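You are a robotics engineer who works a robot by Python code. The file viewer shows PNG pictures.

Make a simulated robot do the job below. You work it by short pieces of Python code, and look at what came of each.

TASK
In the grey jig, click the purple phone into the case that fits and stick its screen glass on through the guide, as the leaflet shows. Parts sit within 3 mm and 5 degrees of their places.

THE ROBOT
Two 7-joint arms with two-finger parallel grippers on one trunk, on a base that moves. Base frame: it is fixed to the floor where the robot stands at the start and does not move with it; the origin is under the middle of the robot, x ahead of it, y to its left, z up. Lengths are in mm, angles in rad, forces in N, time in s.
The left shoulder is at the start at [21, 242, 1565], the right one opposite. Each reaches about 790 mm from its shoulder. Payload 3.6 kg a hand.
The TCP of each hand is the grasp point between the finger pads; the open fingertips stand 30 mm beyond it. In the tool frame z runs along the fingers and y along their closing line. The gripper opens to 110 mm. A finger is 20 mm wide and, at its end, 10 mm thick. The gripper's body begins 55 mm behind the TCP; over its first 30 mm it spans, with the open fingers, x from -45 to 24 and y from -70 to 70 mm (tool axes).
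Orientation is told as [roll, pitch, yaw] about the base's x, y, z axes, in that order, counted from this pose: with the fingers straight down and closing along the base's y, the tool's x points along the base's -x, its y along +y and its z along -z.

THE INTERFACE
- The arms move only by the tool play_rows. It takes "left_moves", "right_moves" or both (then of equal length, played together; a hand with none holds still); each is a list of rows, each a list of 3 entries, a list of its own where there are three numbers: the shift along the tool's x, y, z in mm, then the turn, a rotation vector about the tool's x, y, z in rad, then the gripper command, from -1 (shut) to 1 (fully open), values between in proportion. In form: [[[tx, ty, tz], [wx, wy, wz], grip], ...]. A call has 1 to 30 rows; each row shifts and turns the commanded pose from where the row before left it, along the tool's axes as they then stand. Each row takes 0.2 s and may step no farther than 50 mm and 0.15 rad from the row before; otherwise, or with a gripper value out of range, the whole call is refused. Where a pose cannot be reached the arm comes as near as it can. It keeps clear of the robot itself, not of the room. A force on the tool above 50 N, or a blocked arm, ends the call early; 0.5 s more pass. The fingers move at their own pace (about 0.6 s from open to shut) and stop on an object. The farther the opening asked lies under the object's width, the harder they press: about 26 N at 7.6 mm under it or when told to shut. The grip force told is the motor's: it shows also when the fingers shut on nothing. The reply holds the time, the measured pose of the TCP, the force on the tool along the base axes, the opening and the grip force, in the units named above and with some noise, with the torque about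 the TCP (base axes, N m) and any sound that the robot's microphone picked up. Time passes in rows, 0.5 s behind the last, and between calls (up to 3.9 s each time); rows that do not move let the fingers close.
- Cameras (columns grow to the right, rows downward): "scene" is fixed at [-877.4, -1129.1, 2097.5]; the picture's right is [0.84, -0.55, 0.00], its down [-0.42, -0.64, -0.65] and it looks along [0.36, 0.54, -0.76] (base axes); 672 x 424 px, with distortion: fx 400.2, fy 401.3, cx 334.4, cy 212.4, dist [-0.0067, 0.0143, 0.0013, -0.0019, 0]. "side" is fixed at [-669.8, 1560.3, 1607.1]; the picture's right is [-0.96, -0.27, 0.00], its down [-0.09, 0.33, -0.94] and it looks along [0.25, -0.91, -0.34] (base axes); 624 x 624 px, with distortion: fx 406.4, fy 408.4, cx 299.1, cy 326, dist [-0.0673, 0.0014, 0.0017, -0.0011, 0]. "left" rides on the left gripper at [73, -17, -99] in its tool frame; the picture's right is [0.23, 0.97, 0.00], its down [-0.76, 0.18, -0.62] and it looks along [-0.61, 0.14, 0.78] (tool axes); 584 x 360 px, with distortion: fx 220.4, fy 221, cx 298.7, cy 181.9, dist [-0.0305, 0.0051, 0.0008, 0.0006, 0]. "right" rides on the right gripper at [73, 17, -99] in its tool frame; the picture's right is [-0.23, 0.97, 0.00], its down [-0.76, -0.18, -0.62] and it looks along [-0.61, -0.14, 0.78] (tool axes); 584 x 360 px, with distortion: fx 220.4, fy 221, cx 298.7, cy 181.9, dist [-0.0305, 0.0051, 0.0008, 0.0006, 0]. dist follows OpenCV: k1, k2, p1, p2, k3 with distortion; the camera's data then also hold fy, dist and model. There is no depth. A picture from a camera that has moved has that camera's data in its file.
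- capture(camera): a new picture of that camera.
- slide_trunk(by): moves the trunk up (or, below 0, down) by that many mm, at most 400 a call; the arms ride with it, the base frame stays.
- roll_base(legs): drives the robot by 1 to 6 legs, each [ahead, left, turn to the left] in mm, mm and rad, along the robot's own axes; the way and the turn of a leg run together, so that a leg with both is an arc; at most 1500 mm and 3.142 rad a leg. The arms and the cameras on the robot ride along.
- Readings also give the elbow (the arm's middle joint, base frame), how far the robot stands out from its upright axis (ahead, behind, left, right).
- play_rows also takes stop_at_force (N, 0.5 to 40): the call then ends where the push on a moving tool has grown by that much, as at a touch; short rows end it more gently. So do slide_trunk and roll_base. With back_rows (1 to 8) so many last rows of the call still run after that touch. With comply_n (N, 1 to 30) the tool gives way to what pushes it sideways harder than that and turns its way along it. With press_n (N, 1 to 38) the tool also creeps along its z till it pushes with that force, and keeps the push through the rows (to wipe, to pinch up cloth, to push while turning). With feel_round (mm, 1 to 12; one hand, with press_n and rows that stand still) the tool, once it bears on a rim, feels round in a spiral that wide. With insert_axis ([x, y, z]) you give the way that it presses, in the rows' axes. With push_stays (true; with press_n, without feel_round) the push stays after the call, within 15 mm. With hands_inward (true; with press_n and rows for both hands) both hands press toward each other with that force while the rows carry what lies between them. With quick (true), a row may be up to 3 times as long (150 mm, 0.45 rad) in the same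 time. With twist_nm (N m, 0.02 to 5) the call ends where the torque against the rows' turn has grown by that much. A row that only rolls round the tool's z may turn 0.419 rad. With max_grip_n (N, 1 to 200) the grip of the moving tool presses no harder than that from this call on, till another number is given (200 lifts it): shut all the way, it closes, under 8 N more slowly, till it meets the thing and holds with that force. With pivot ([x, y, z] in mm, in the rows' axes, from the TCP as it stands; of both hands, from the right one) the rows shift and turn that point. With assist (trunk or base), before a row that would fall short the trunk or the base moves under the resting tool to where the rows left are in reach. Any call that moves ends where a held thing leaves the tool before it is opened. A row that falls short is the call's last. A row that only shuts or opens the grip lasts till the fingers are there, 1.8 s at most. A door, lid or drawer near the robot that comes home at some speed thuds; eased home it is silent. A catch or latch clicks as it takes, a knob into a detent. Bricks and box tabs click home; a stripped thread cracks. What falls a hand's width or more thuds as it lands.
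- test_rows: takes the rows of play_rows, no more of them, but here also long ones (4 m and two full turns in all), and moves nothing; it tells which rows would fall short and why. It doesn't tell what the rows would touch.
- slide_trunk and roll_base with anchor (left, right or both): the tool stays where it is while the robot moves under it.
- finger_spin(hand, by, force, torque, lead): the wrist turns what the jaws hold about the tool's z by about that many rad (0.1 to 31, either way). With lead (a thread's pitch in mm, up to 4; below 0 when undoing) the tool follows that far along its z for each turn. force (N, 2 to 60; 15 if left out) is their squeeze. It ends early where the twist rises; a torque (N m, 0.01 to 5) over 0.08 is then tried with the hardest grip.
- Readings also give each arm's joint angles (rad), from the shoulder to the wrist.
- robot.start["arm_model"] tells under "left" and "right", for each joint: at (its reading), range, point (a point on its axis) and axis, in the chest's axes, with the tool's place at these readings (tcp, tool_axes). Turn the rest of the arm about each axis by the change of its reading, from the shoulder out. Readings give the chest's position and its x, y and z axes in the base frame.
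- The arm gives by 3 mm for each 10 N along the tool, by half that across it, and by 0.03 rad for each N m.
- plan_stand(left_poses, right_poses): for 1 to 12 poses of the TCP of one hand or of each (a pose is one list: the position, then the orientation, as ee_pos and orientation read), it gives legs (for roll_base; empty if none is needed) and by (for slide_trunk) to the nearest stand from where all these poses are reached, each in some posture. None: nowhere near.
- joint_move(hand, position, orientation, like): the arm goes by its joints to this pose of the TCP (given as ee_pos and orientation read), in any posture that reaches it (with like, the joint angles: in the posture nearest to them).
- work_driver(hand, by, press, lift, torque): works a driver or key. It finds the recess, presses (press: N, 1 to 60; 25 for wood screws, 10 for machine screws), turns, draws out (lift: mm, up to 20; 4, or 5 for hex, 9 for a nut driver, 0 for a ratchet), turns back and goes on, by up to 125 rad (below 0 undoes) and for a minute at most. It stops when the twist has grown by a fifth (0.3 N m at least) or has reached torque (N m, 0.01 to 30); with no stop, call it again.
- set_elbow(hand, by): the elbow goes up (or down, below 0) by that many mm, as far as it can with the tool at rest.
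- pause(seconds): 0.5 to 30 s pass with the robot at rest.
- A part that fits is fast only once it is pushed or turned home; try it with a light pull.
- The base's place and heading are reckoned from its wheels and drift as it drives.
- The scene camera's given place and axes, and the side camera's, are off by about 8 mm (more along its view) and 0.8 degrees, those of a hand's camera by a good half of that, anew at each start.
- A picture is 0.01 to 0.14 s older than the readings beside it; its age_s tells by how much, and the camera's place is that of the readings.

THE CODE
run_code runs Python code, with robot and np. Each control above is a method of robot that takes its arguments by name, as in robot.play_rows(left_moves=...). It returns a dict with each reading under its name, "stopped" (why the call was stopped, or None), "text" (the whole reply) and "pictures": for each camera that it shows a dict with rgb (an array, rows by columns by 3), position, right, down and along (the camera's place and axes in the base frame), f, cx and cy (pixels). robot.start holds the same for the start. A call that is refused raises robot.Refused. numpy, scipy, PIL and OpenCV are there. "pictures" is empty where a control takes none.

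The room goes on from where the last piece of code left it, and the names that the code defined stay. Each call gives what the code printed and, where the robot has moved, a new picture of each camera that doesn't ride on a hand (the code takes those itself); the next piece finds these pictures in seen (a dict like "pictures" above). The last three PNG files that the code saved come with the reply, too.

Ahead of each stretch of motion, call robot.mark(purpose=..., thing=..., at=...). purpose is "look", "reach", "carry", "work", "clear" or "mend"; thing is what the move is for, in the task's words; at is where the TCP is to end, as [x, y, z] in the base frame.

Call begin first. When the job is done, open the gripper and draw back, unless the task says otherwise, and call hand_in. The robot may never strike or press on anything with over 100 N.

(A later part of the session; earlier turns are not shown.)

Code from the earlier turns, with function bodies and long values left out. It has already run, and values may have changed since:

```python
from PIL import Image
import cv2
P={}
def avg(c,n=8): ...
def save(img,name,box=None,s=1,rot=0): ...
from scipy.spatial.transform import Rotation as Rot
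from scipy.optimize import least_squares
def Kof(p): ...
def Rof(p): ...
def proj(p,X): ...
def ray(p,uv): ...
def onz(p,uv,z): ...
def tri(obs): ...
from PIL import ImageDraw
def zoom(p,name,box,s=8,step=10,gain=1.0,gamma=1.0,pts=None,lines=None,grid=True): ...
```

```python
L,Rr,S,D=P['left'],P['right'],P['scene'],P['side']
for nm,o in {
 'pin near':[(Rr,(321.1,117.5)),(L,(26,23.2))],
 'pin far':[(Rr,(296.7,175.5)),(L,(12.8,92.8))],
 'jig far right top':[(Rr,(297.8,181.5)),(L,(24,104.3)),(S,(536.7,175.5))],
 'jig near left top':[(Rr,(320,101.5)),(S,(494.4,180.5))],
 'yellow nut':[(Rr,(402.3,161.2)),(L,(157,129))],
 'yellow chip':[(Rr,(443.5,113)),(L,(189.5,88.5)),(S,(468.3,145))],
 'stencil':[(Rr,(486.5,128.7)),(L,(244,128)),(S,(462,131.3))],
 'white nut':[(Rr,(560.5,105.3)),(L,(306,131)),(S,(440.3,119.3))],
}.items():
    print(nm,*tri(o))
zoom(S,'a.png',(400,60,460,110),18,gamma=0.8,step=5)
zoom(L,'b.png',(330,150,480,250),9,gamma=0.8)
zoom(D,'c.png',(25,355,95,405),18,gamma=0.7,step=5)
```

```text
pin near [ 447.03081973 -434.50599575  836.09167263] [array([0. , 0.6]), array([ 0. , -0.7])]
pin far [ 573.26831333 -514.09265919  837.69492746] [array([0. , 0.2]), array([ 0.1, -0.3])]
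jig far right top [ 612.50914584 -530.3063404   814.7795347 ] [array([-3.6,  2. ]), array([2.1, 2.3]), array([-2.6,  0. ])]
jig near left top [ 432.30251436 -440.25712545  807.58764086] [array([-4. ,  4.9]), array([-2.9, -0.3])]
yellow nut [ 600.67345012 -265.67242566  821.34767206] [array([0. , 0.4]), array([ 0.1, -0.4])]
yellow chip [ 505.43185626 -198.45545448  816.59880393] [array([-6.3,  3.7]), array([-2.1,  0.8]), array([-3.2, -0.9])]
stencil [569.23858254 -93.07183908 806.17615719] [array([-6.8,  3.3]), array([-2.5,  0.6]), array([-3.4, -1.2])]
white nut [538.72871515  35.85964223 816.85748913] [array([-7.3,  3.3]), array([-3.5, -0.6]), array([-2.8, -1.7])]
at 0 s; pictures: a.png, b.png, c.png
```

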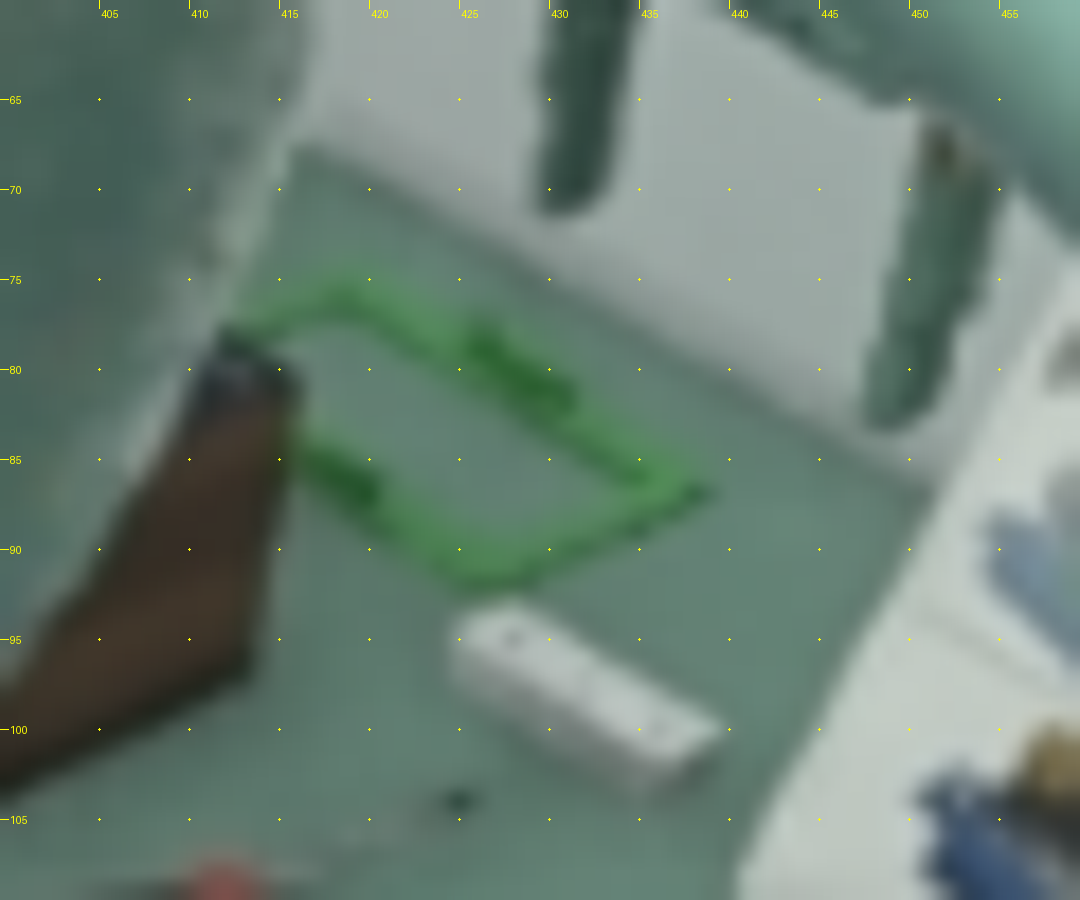

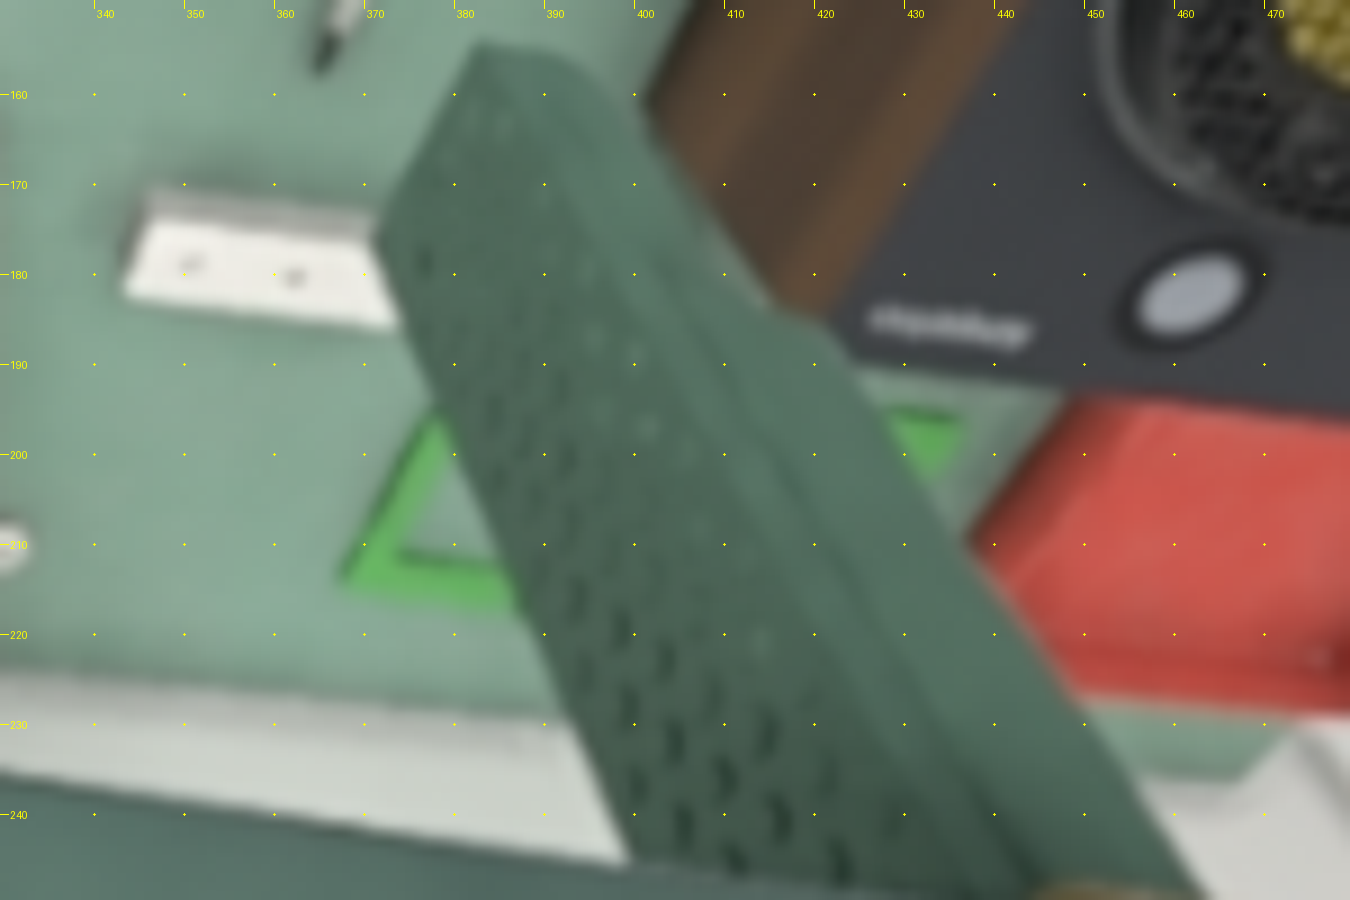

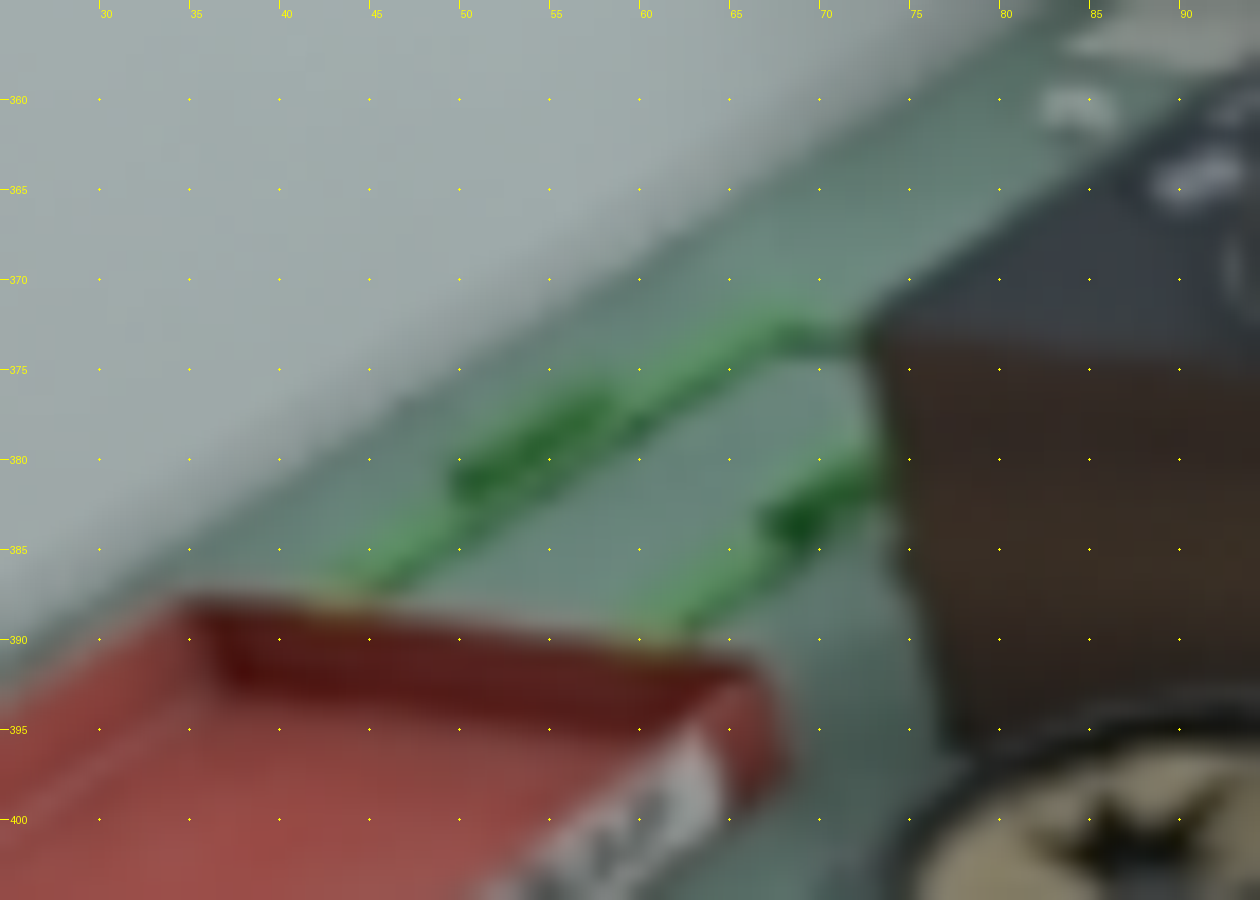

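```python
np.set_printoptions(precision=1,suppress=True,linewidth=150)
print('frame L',onz(L,(367,215.5),818),onz(L,(437,196),818),onz(L,(373.5,210.5),818))
print('frame S',[onz(S,u,818) for u in [(439.2,86.7),(426.3,92.5),(418.7,74.5)]])
print('frame D',[onz(D,u,818) for u in [(67.5,371.5),(42,388),(62,390)]])
for z in (828,832):
    print('jig',[onz(Rr,u,z) for u in [(320,101.5),(272,117.5),(297.8,181.5),(338.5,171.3)]])
    print('pocket',[onz(Rr,u,z) for u in [(315.5,109.5),(279.3,120.7),(301.5,176.3),(332.3,168.5)]])
    print('notch',[onz(Rr,u,z) for u in [(328,131.8),(332.3,149),(283.6,144.5),(290,160.3)]])
for nm,o in {
 'orange near':[(Rr,(387.3,111)),(L,(75,38))],
 'orange far':[(Rr,(392,173)),(L,(108.5,127.5))],
 'phone near':[(Rr,(364.8,117)),(L,(50.5,36))],
 'phone far':[(Rr,(373.3,176)),(L,(89,123))],
 'teal near':[(Rr,(347.5,121)),(L,(25,31))],
 'teal far':[(Rr,(358.8,181)),(L,(69.5,122.5))],
}.items():
    print(nm,*tri(o))
zoom(Rr,'a.png',(180,130,280,210),12,gamma=0.8)
zoom(D,'b.png',(160,295,240,345),16,gamma=0.7,step=5)
zoom(S,'c.png',(535,180,595,230),18,gamma=0.9,step=5)
```

```text
frame L [750.8 278.1 818. ] [638.4 430.8 818. ] [727.7 287.5 818. ]
frame S [array([748.1, 247.4, 818. ]), array([645.8, 243.6, 818. ]), array([735.7, 411.4, 818. ])]
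frame D [array([732.8, 312.1, 818. ]), array([719.1, 464.4, 818. ]), array([624.9, 453.5, 818. ])]
jig [array([ 417.2, -431. ,  828. ]), array([ 426.9, -530.5,  828. ]), array([ 598.2, -517.3,  828. ]), array([ 589.9, -415.9,  828. ])]
pocket [array([ 430.6, -442.3,  828. ]), array([ 436.8, -518. ,  828. ]), array([ 584.6, -505. ,  828. ]), array([ 578.5, -429.2,  828. ])]
notch [array([ 483.3, -425.3,  828. ]), array([ 526.3, -422.1,  828. ]), array([ 491.2, -524. ,  828. ]), array([ 533.9, -520.6,  828. ])]
jig [array([ 415.8, -431.1,  832. ]), array([ 425.4, -529.6,  832. ]), array([ 595.1, -516.6,  832. ]), array([ 586.9, -416.1,  832. ])]
pocket [array([ 429.1, -442.2,  832. ]), array([ 435.2, -517.3,  832. ]), array([ 581.6, -504.3,  832. ]), array([ 575.6, -429.3,  832. ])]
notch [array([ 481.3, -425.5,  832. ]), array([ 523.9, -422.3,  832. ]), array([ 489.2, -523.2,  832. ]), array([ 531.4, -519.9,  832. ])]
orange near [ 438.8 -322.8  887.1] [array([-0. ,  0.4]), array([ 0.1, -0.5])]
orange far [ 574.6 -312.   889.6] [array([0. , 0.7]), array([ 0.3, -0.8])]
phone near [ 443.9 -360.1  883. ] [array([-0. ,  0.9]), array([ 0.1, -1.1])]
phone far [ 576.8 -348.9  884.8] [array([0. , 0.4]), array([ 0.1, -0.4])]
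teal near [ 443.9 -390.8  885.4] [array([0. , 1.1]), array([ 0.1, -1.4])]
teal far [ 580.8 -380.1  888.4] [array([0. , 0.5]), array([ 0.2, -0.6])]
at 0 s; pictures: a.png, b.png, c.png
```

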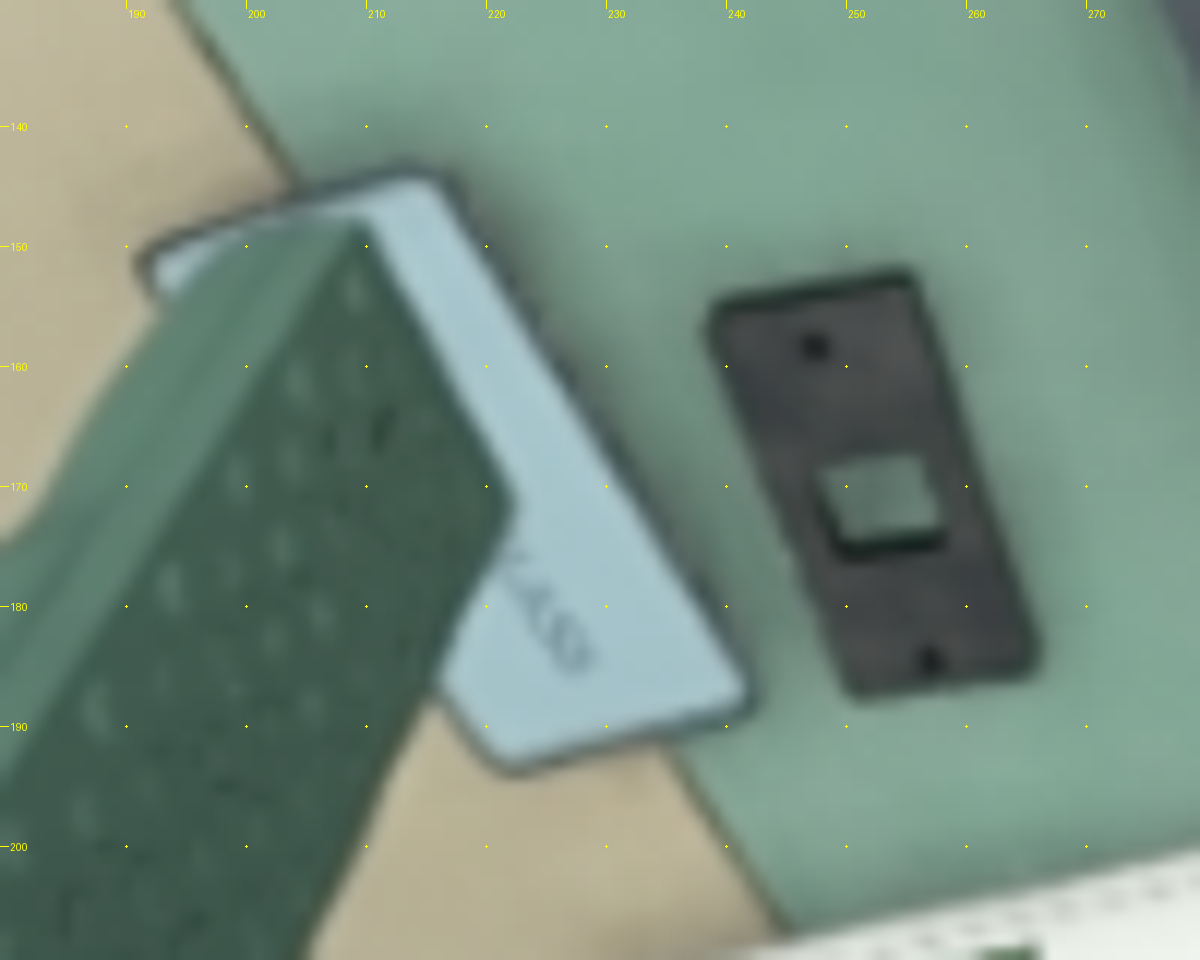

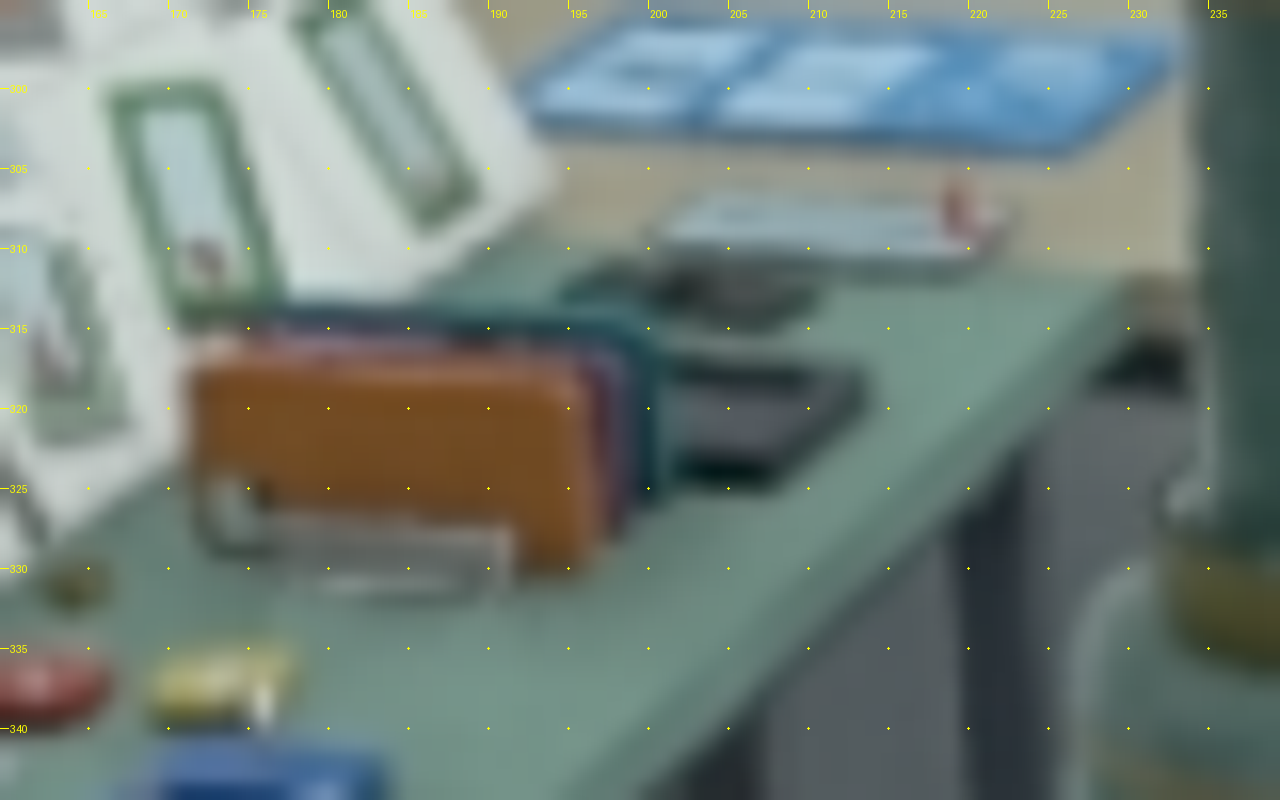

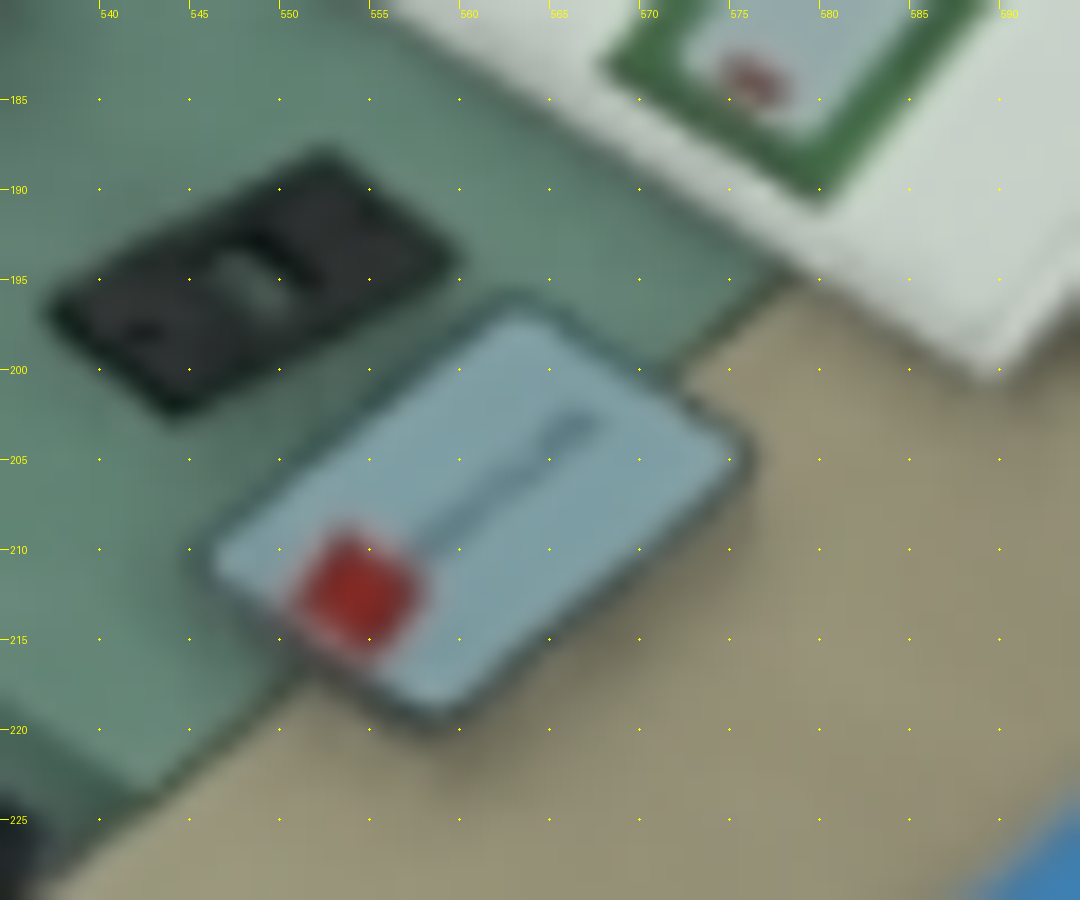

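```python
print('green table front edge',onz(Rr,(192,121),814),onz(Rr,(550,2),814),onz(L,(200,0),814),onz(L,(583,77),814))
print('tan edge',onz(Rr,(120,0),814),onz(Rr,(192,121),814),onz(Rr,(245,207),814), onz(S,(426,324),814))
print('legs floor (side)',[onz(D,u,0) for u in [(131,583),(175,416),(181,409),(208,378),(331,425),(338,390),(52,562)]])
print('legs floor (scene)',[onz(S,u,0) for u in [(412,400),(390,160)]], onz(Rr,(265,62),0))
print('robot wheels',[onz(D,u,0) for u in [(222,525),(292,514)]],[onz(S,u,0) for u in [(326,278),(395,277)]])
print('leaflet bottom',onz(Rr,(377,178.5),814),onz(Rr,(229.5,212.5),814),onz(L,(328.5,163),814), 'top',tri([(S,(641,140)),(D,(172,270))]))
print('glass',[onz(Rr,u,828) for u in [(216,142.8),(190.5,150.8),(221,194.5),(243,188.5)]])
R0=np.diag([-1.,1,-1])
def o2R(o): return Rot.from_euler('xyz',o).as_matrix()@R0
def R2o(R): return Rot.from_matrix(R@R0.T).as_euler('xyz')
lp=[[472,-320,905,0,0,0.08],[480,-357,900,0,0,0.08],[440,-330,1000,-np.pi/2,0,0.08]]
rp=[[475,-380,1030,0,0,0.08],[507,-473,850,0,0,0.08],[450,-715,865,0,0,1.65],[450,-478,865,0,0,1.65],[570,-470,860,0,0,0.08]]
print(robot.plan_stand(left_poses=lp,right_poses=rp))
print(robot.plan_stand(left_poses=[[695,350,850,0,0,-1.57]]))
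save(D,'a.png',(0,250,420,620),3)
save(S,'b.png',(300,100,672,424),3)
```

```text
green table front edge [ 400.2 -700.4  814. ] [345.6 -47.6 814. ] [ 362.2 -171.5  814. ] [309.2 526.8 814. ]
tan edge [ 190.8 -709.9  814. ] [ 400.2 -700.4  814. ] [ 664.2 -685.5  814. ] [-288.5 -801.3  814. ]
legs floor (side) [array([344. , 595.5,   0. ]), array([ 860.7, -619.9,    0. ]), array([ 868.5, -716.1,    0. ]), array([  906.1, -1220.6,     0. ]), array([-244.2, -813. ,    0. ]), array([ -202.1, -1312.5,     0. ]), array([754.9, 618.9,   0. ])]
legs floor (scene) [array([-239.1, -854.8,    0. ]), array([758.7, 577.9,   0. ])] [ 440.6 -656.4    0. ]
robot wheels [array([105.4, 190.4,   0. ]), array([-209.2,   26.8,    0. ])] [array([-222.8,  -38.6,    0. ]), array([ 130.5, -262.4,    0. ])]
leaflet bottom [ 644.6 -322.7  814. ] [ 675.1 -737.6  814. ] [607.  116.1 814. ] top (array([ 846.7, -749.2, 1049.2]), [array([-2.5,  3.4]), array([-1.3, -1.9])])
glass [array([ 453.5, -666.4,  828. ]), array([ 458.6, -731.5,  828. ]), array([ 594.9, -721.8,  828. ]), array([ 588.8, -658. ,  828. ])]
{'stopped': None, 'text': 'legs: [[225.0, -300.0, 0.0]]\nby: -200.0', 'legs': [[225.0, -300.0, 0.0]], 'by': -200.0, 'pictures': {}}
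{'stopped': None, 'text': 'legs: [[150.0, 75.0, 0.0]]\nby: -400.0', 'legs': [[150.0, 75.0, 0.0]], 'by': -400.0, 'pictures': {}}
at 0 s; pictures: scene, side, a.png, b.png
```

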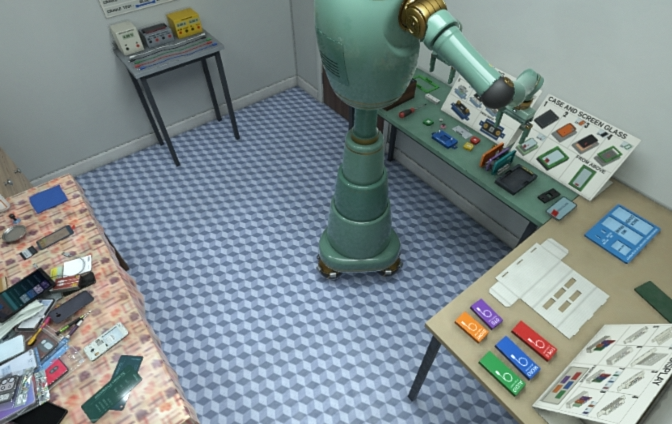

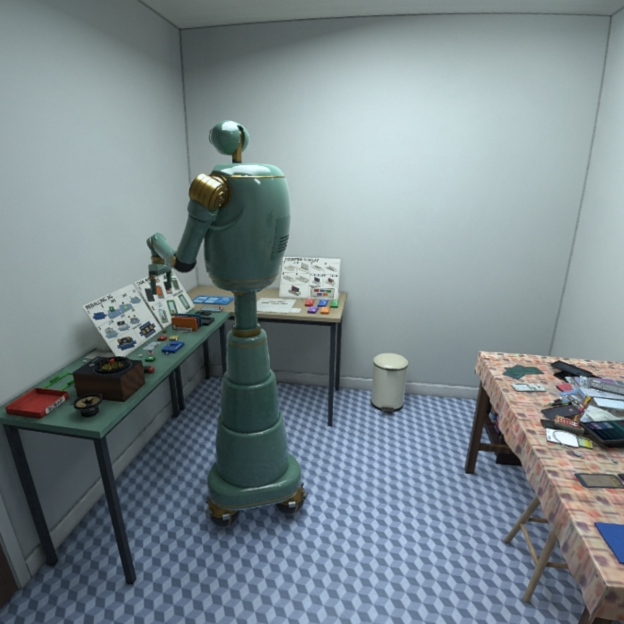

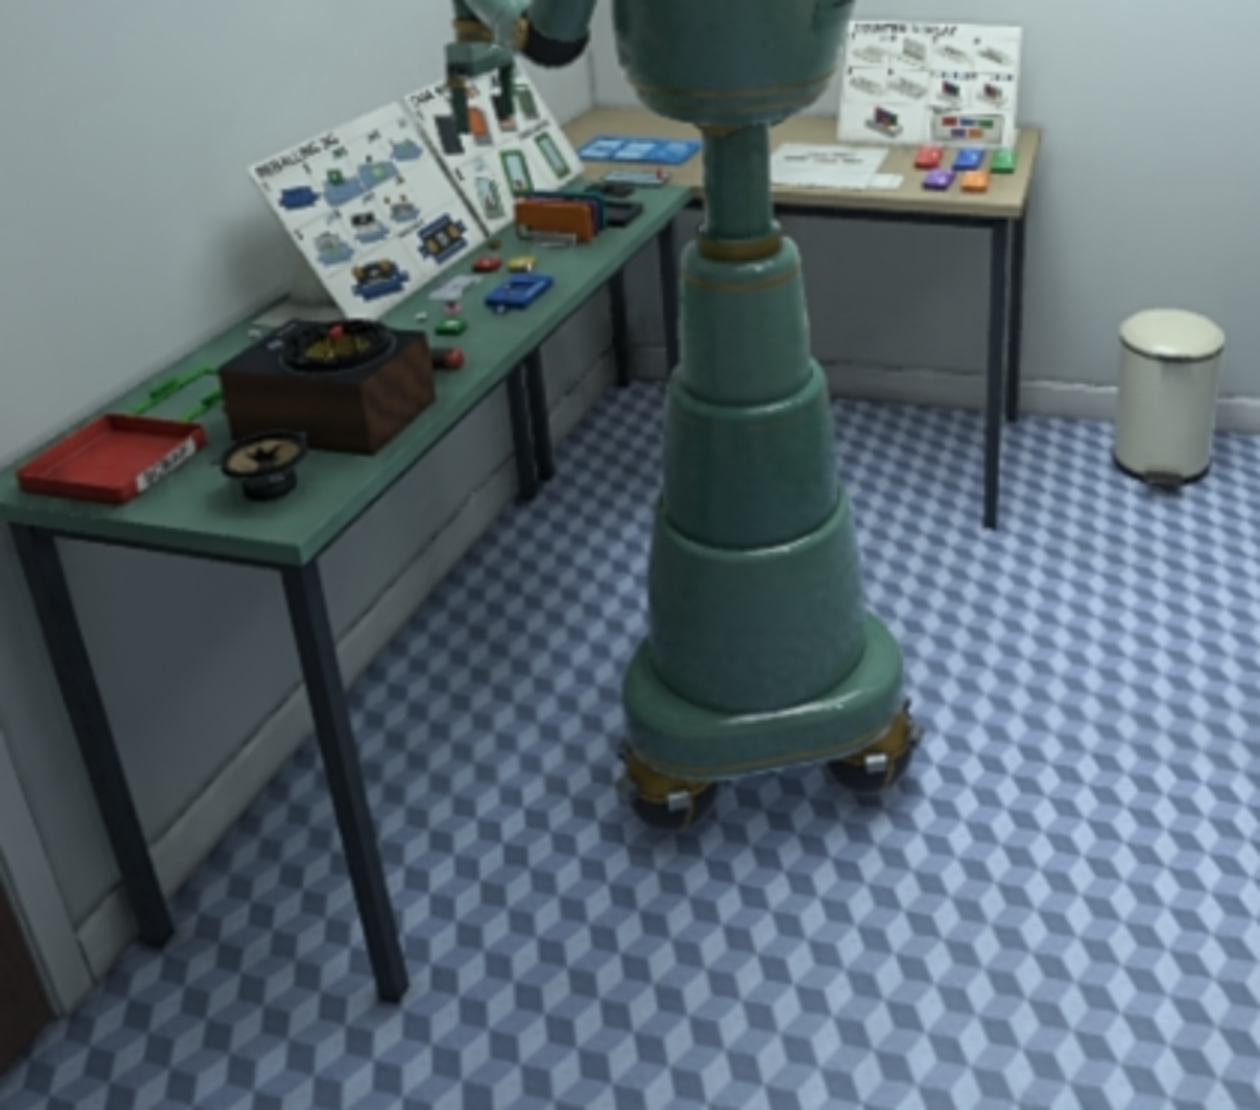

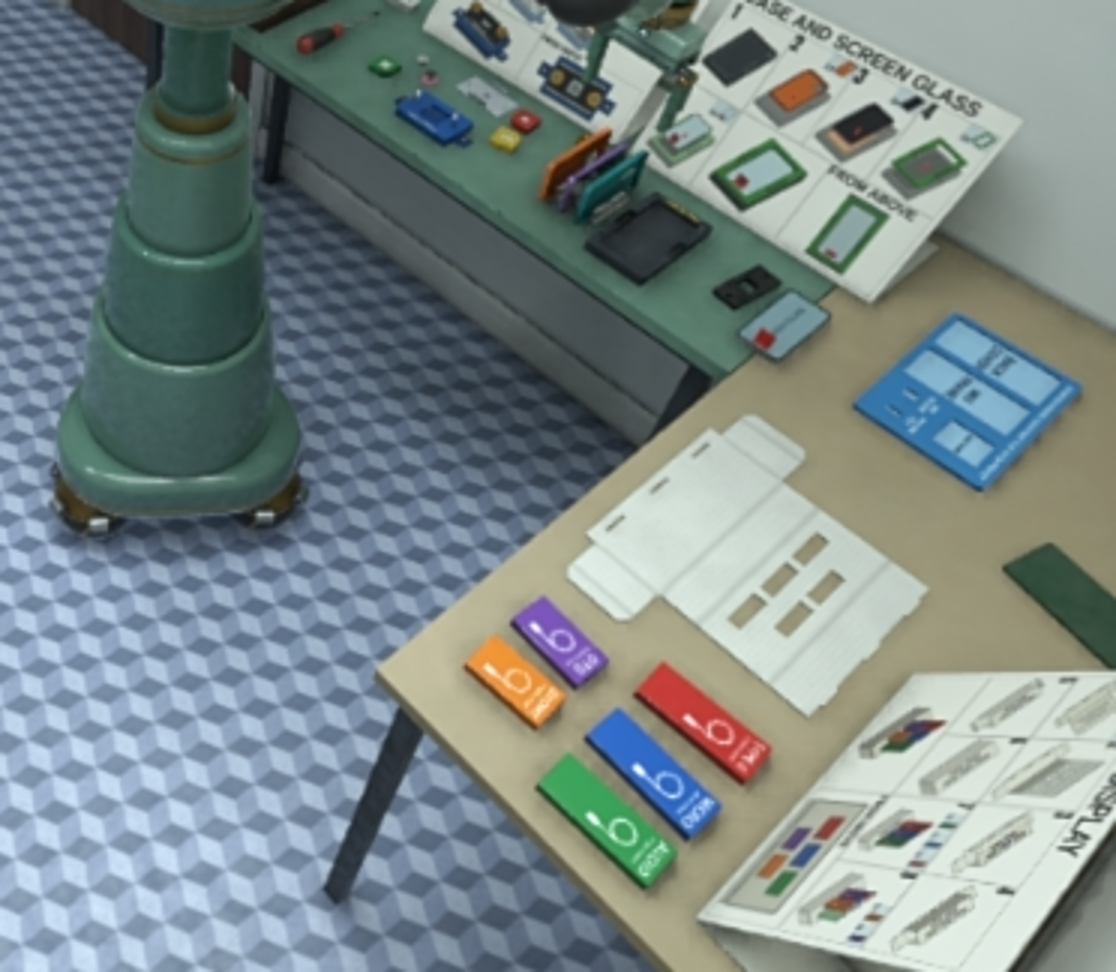

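```python
AM=robot.start['arm_model']
def fk(hand,q,allp=False):
    m=AM[hand]; R=np.eye(3); t=np.zeros(3); pts=[]
    for i in range(7):
        ax=np.array(m['axis'][i]); ax=ax/np.linalg.norm(ax); p=np.array(m['point'][i])
        pts.append(R@p+t)
        Ri=Rot.from_rotvec(ax*(q[i]-m['at'][i])).as_matrix()
        t=t+R@(p-Ri@p); R=R@Ri
    X=R@np.array(m['tcp'])+t; Rt=R@np.array(m['tool_axes']).T
    return (X,Rt,pts) if allp else (X,Rt)
def ik(hand,X,Rt,chest,head,q0,w=0.5):
    Rc=Rot.from_euler('z',head).as_matrix()
    Xl=Rc.T@(np.array(X,float)-chest); Rl=Rc.T@Rt
    rg=np.array(AM[hand]['range']); q0=np.clip(q0,rg[:,0]+.011,rg[:,1]-.011)
    def f(q):
        x,r=fk(hand,q)
        return np.r_[x-Xl,200*Rot.from_matrix(r@Rl.T).as_rotvec(),w*(q-q0)]
    s=least_squares(f,q0,bounds=(rg[:,0]+.01,rg[:,1]-.01))
    e=np.linalg.norm(s.fun[:6]); pts=fk(hand,s.x,True)[2]
    return s.x,e,np.min(np.minimum(s.x-rg[:,0],rg[:,1]-s.x)),Rc@pts[3]+chest
def follow(hand,poses,chest,head,q0,n=4):
    q=np.array(q0); Rc=Rot.from_euler('z',head).as_matrix()
    x,r=fk(hand,q); x=Rc@x+chest; r=Rc@r
    for p in poses:
        X=np.array(p[:3],float); Rt=o2R(p[3:]); rv=Rot.from_matrix(Rt@r.T).as_rotvec()
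        for k in range(1,n+1):
            q,e,m,el=ik(hand,x+(X-x)*k/n,Rot.from_rotvec(rv*k/n).as_matrix()@r,chest,head,q)
        x,r=X,Rt
        print(hand,p,'err %.1f margin %.2f'%(e,m),np.round(q,2).tolist(),el)
    return q
for chest in [np.array([110,-340,1310.])]:
    print(chest)
    follow('left',[[472,-320,1000,0,0,0.08]]+lp[:1]+[[472,-320,1000,0,0,0.08]]+lp[2:],chest,0,AM['left']['at'])
    follow('right',rp,chest,0,AM['right']['at'])
    follow('right',rp[:2]+[[450,-715,865,0,0,-1.5],[450,-478,865,0,0,-1.5]],chest,0,AM['right']['at'])
    follow('left',[[507,-473,860,0,0,0.08]],chest,0,AM['left']['at'])
```

```text
[ 110. -340. 1310.]
left [472, -320, 1000, 0, 0, 0.08] err 24.3 margin 0.01 [0.23, -0.39, -0.4, 1.8, 0.98, -2.85, 1.69] [ 219.3 -227.5 1039.4]
left [472, -320, 905, 0, 0, 0.08] err 0.0 margin 0.20 [0.26, -0.2, -0.53, 1.59, 0.93, -2.48, 1.59] [ 232.5 -173.5 1024.1]
left [472, -320, 1000, 0, 0, 0.08] err 24.3 margin 0.01 [0.23, -0.39, -0.4, 1.8, 0.98, -2.85, 1.69] [ 219.3 -227.5 1039.4]
left [440, -330, 1000, -1.5707963267948966, 0, 0.08] err 0.0 margin 0.01 [-0.05, -0.39, 0.23, 1.75, 1.99, -2.21, 0.82] [ 144.5 -210.7 1018.3]
right [475, -380, 1030, 0, 0, 0.08] err 0.0 margin 0.56 [1.03, 0.32, -1.24, 1.84, 1.94, -2.3, 2.14] [ 395.8 -652.1 1161. ]
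right [507, -473, 850, 0, 0, 0.08] err 0.0 margin 0.84 [0.67, 0.44, -1.15, 1.51, 1.34, -1.78, 1.41] [ 320.8 -689.6 1086.9]
right [450, -715, 865, 0, 0, 1.65] err 0.0 margin 0.77 [0.53, 1.1, -1.09, 1.74, 1.45, -1.4, -0.62] [ 223.7 -848.5 1176.3]
right [450, -478, 865, 0, 0, 1.65] err 0.0 margin 0.73 [0.66, 0.57, -1.26, 1.78, 1.36, -1.81, 0.04] [ 307.  -726.2 1096.4]
right [570, -470, 860, 0, 0, 0.08] err 0.0 margin 0.71 [0.76, 0.31, -1.07, 1.23, 1.34, -1.77, 1.23] [ 349.9 -651.5 1098.9]
right [475, -380, 1030, 0, 0, 0.08] err 0.0 margin 0.56 [1.03, 0.32, -1.24, 1.84, 1.94, -2.3, 2.14] [ 395.8 -652.1 1161. ]
right [507, -473, 850, 0, 0, 0.08] err 0.0 margin 0.84 [0.67, 0.44, -1.15, 1.51, 1.34, -1.78, 1.41] [ 320.8 -689.6 1086.9]
right [450, -715, 865, 0, 0, -1.5] err 0.0 margin 0.49 [0.37, 1.05, -0.86, 1.74, 1.43, -1.51, 2.51] [ 209.5 -841.4 1154.8]
right [450, -478, 865, 0, 0, -1.5] err 0.0 margin 0.01 [0.23, 0.28, -0.64, 1.78, 1.18, -2.24, 2.99] [ 221.7 -652.2 1019.3]
left [507, -473, 860, 0, 0, 0.08] err 1.9 margin 0.01 [0.96, -0.39, -1.56, 0.61, 1.47, -1.49, 1.6] [ 357.3 -243.9 1152.3]
at 0 s; pictures: none, as the robot has not moved
```

```python
LP=[[472,-320,1000,0,0,0.08],[472,-320,905,0,0,0.08],[480,-357,900,0,0,0.08],[480,-357,960,0,0,0.08],[465,-400,1000,-np.pi/2,0,0.08]]
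RP=[[500,-450,1030,0,0,0.08],[507,-473,850,0,0,0.08],[450,-715,865,0,0,1.65],[450,-478,865,0,0,1.65]]
for chest,h in [(np.array([100,-440,1340.]),0),(np.array([100,-420,1340.]),-0.15)]:
    print(chest,h)
    follow('left',LP,chest,h,AM['left']['at'])
    follow('right',RP,chest,h,AM['right']['at'])
    follow('left',[[507,-473,950,0,0,0.08],[507,-473,860,0,0,0.08]],chest,h,AM['left']['at'])
for chest,h in [(np.array([130,100,1340.]),0),(np.array([130,100,1290.]),0),(np.array([150,130,1250.]),0)]:
    follow('left',[[695,350,980,0,0,-1.5],[695,350,850,0,0,-1.5]],chest,h,AM['left']['at'])
    follow('left',[[695,350,980,0,0,1.65],[695,350,850,0,0,1.65]],chest,h,AM['left']['at'])
```

```text
[ 100. -440. 1340.] 0
left [472, -320, 1000, 0, 0, 0.08] err 8.8 margin 0.01 [0.2, -0.39, -0.09, 1.89, 0.87, -2.85, 1.33] [ 203.8 -319.5 1064. ]
left [472, -320, 905, 0, 0, 0.08] err 0.0 margin 0.28 [0.17, -0.12, -0.27, 1.67, 0.82, -2.37, 1.24] [ 198.4 -242.6 1040.3]
left [480, -357, 900, 0, 0, 0.08] err 0.0 margin 0.24 [0.21, -0.16, -0.34, 1.57, 0.76, -2.3, 1.27] [ 211.7 -257.  1046.6]
left [480, -357, 960, 0, 0, 0.08] err 0.0 margin 0.07 [0.21, -0.33, -0.21, 1.71, 0.79, -2.63, 1.33] [ 210.  -304.4 1059.7]
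left [465, -400, 1000, -1.5707963267948966, 0, 0.08] err 0.0 margin 0.03 [0.11, -0.37, 0.4, 1.53, 2.03, -2.34, 0.79] [ 179. -300. 1050.]
right [500, -450, 1030, 0, 0, 0.08] err 0.0 margin 0.57 [0.95, 0.17, -1.17, 1.59, 1.77, -2.28, 1.97] [ 380.1 -708.3 1168.3]
right [507, -473, 850, 0, 0, 0.08] err 0.0 margin 0.52 [0.71, 0.12, -1.22, 1.17, 1.23, -1.68, 1.39] [ 331.9 -692.6 1110.1]
right [450, -715, 865, 0, 0, 1.65] err 0.0 margin 0.80 [0.65, 0.87, -1.28, 1.71, 1.35, -1.45, -0.36] [ 260.6 -902.1 1168.4]
right [450, -478, 865, 0, 0, 1.65] err 0.0 margin 0.66 [0.73, 0.26, -1.4, 1.49, 1.3, -1.73, 0.08] [ 330.  -734.6 1114.3]
left [507, -473, 950, 0, 0, 0.08] err 0.0 margin 0.12 [0.49, -0.28, -0.59, 1.28, 0.92, -2.33, 1.6] [ 280.3 -299.6 1091.2]
left [507, -473, 860, 0, 0, 0.08] err 0.0 margin 0.18 [0.53, -0.22, -0.74, 0.98, 0.78, -1.84, 1.39] [ 290.1 -285.9 1092.6]
[ 100. -420. 1340.] -0.15
left [472, -320, 1000, 0, 0, 0.08] err 12.0 margin 0.01 [0.13, -0.39, -0.02, 2.0, 0.83, -2.85, 1.35] [ 203.2 -311.8 1058.3]
left [472, -320, 905, 0, 0, 0.08] err 0.0 margin 0.28 [0.08, -0.12, -0.17, 1.78, 0.8, -2.41, 1.29] [ 202.  -234.6 1034.6]
left [480, -357, 900, 0, 0, 0.08] err 0.0 margin 0.25 [0.14, -0.16, -0.24, 1.68, 0.74, -2.34, 1.32] [ 216.2 -248.8 1039.8]
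left [480, -357, 960, 0, 0, 0.08] err 0.0 margin 0.06 [0.15, -0.34, -0.11, 1.82, 0.76, -2.66, 1.36] [ 212.1 -301.2 1055.4]
left [465, -400, 1000, -1.5707963267948966, 0, 0.08] err 0.0 margin 0.01 [0.04, -0.39, 0.49, 1.65, 2.03, -2.3, 0.77] [ 176.7 -293.9 1047.7]
right [500, -450, 1030, 0, 0, 0.08] err 0.0 margin 0.45 [0.96, 0.05, -1.18, 1.48, 1.73, -2.28, 1.82] [ 344.6 -688.9 1169.5]
right [507, -473, 850, 0, 0, 0.08] err 0.0 margin 0.39 [0.75, -0.01, -1.25, 1.02, 1.21, -1.64, 1.24] [ 304.8 -664.5 1118.6]
right [450, -715, 865, 0, 0, 1.65] err 0.0 margin 0.95 [0.73, 0.72, -1.29, 1.56, 1.39, -1.51, -0.51] [ 228.  -870.3 1156.8]
right [450, -478, 865, 0, 0, 1.65] err 0.0 margin 0.56 [0.76, 0.16, -1.42, 1.38, 1.31, -1.71, -0.06] [ 296.1 -715.2 1116.6]
left [507, -473, 950, 0, 0, 0.08] err 0.0 margin 0.16 [0.43, -0.24, -0.49, 1.4, 0.93, -2.41, 1.7] [ 289.9 -291.5 1078.6]
left [507, -473, 860, 0, 0, 0.08] err 0.0 margin 0.25 [0.47, -0.15, -0.65, 1.12, 0.79, -1.92, 1.5] [ 302.2 -270.1 1077.2]
left [695, 350, 980, 0, 0, -1.5] err 0.0 margin 0.64 [0.93, 0.24, -0.56, 0.84, 1.24, -2.0, -0.61] [ 410.   400.6 1176.2]
left [695, 350, 850, 0, 0, -1.5] err 15.3 margin 0.16 [0.99, 0.07, -0.71, 0.19, 1.04, -1.28, -1.08] [ 422.9  346.1 1187.1]
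left [695, 350, 980, 0, 0, 1.65] err 0.0 margin 0.43 [0.86, 0.03, -0.04, 0.84, 0.77, -2.11, 2.38] [ 405.6  350.9 1159.9]
left [695, 350, 850, 0, 0, 1.65] err 15.3 margin 0.16 [0.97, 0.03, -0.18, 0.19, 0.55, -1.31, 2.02] [ 422.8  346.1 1187.1]
left [695, 350, 980, 0, 0, -1.5] err 0.0 margin 0.62 [0.95, 0.24, -0.48, 0.97, 1.34, -2.24, -0.46] [ 413.   403.6 1132.2]
left [695, 350, 850, 0, 0, -1.5] err 0.0 margin 0.35 [0.99, 0.12, -0.63, 0.38, 1.06, -1.55, -0.94] [ 423.4  363.1 1139.5]
left [695, 350, 980, 0, 0, 1.65] err 0.0 margin 0.37 [0.89, -0.03, 0.09, 0.97, 0.79, -2.36, 2.47] [ 410.7  335.7 1117.2]
left [695, 350, 850, 0, 0, 1.65] err 0.0 margin 0.35 [0.96, 0.04, -0.14, 0.38, 0.62, -1.6, 2.14] [ 421.3  350.4 1134.6]
left [695, 350, 980, 0, 0, -1.5] err 0.0 margin 0.25 [0.9, 0.18, -0.38, 1.17, 1.52, -2.61, -0.13] [ 428.4  418.2 1079.9]
left [695, 350, 850, 0, 0, -1.5] err 0.0 margin 0.58 [0.82, 0.18, -0.52, 0.89, 1.13, -1.95, -0.59] [ 413.3  414.6 1058.1]
left [695, 350, 980, 0, 0, 1.65] err 0.0 margin 0.18 [0.88, -0.22, 0.28, 1.17, 0.7, -2.64, 2.57] [ 423.5  311.2 1077.1]
left [695, 350, 850, 0, 0, 1.65] err 0.0 margin 0.35 [0.76, -0.05, 0.02, 0.89, 0.62, -2.03, 2.34] [ 405.5  355.9 1044.8]
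at 0 s; pictures: none, as the robot has not moved
```

```python
VIEWS=[]
def grab(c,n=8,tag=''):
    acc=None; pos=[];ax=[];ee=[];oo=[]
    for i in range(n):
        r=robot.capture(camera=c); p=r['pictures'][c]
        acc=p['rgb'].astype(float) if acc is None else acc+p['rgb']
        pos.append(p['position']); ax.append([p['right'],p['down'],p['along']])
        if c in('left','right') and c+'_ee_pos' in r: ee.append(r[c+'_ee_pos']); oo.append(r[c+'_orientation'])
    p=dict(p); p['rgb']=acc/n; p['position']=np.mean(pos,0); a=np.mean(ax,0); p['right'],p['down'],p['along']=a
    p['cam']=c; p['tag']=tag
    if ee: p['ee']=np.mean(ee,0); p['R']=Rot.from_matrix([o2R(o) for o in oo]).mean().as_matrix()
    VIEWS.append(p); return p
L0=grab('left',10,'start'); Rr0=grab('right',10,'start')
print(robot.capture(camera='left').keys())
robot.mark(purpose='reach',thing='orange case',at=[472,-320,905])
r=robot.roll_base(legs=[[110,-430,0]])
print(r['text'])
L1=grab('left',10,'drove'); Rr1=grab('right',10,'drove')
save(L1,'a.png',None,2.5,180); save(Rr1,'b.png',None,2.5,180)
```

```text
dict_keys(['stopped', 'text', 'taken', 'pictures'])
time: 4.6
left_ee_pos: [521.5, -427.9, 1151.0]
left_orientation: [0.003, 0.001, 0.004]
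left_contact_force: [0.6, -0.1, 0.7]
left_wrist_torque: [0.02, -0.01, 0.0]
left_opening: 110.3
left_finger_force: 0.1
left_joint angles: [0.518, -0.129, -0.695, 1.312, 1.04, -2.241, 1.527]
left_elbow: [303.3, -244.0, 1310.5]
right_ee_pos: [454.7, -880.2, 1154.8]
right_orientation: [-0.001, 0.002, 0.007]
right_contact_force: [-0.6, -0.6, 0.0]
right_wrist_torque: [0.03, 0.01, -0.01]
right_opening: 110.1
right_finger_force: 0.0
right_joint angles: [0.232, 1.162, -0.599, 1.681, 1.574, -1.545, 0.794]
right_elbow: [187.3, -950.1, 1436.3]
trunk travel left (down, up): [-678.0, 86.0]
robot x, y, heading: [109.4, -425.2, 0.007]
stands out: [463.0, 288.0, 300.0, 594.0]
chest position: [110.0, -428.6, 1564.1]
chest axes: [[1.0, 0.0046, -0.0025], [-0.0046, 1.0, 0.0009], [0.0025, -0.0009, 1.0]]
at 5 s; pictures: scene, side, a.png, b.png
```

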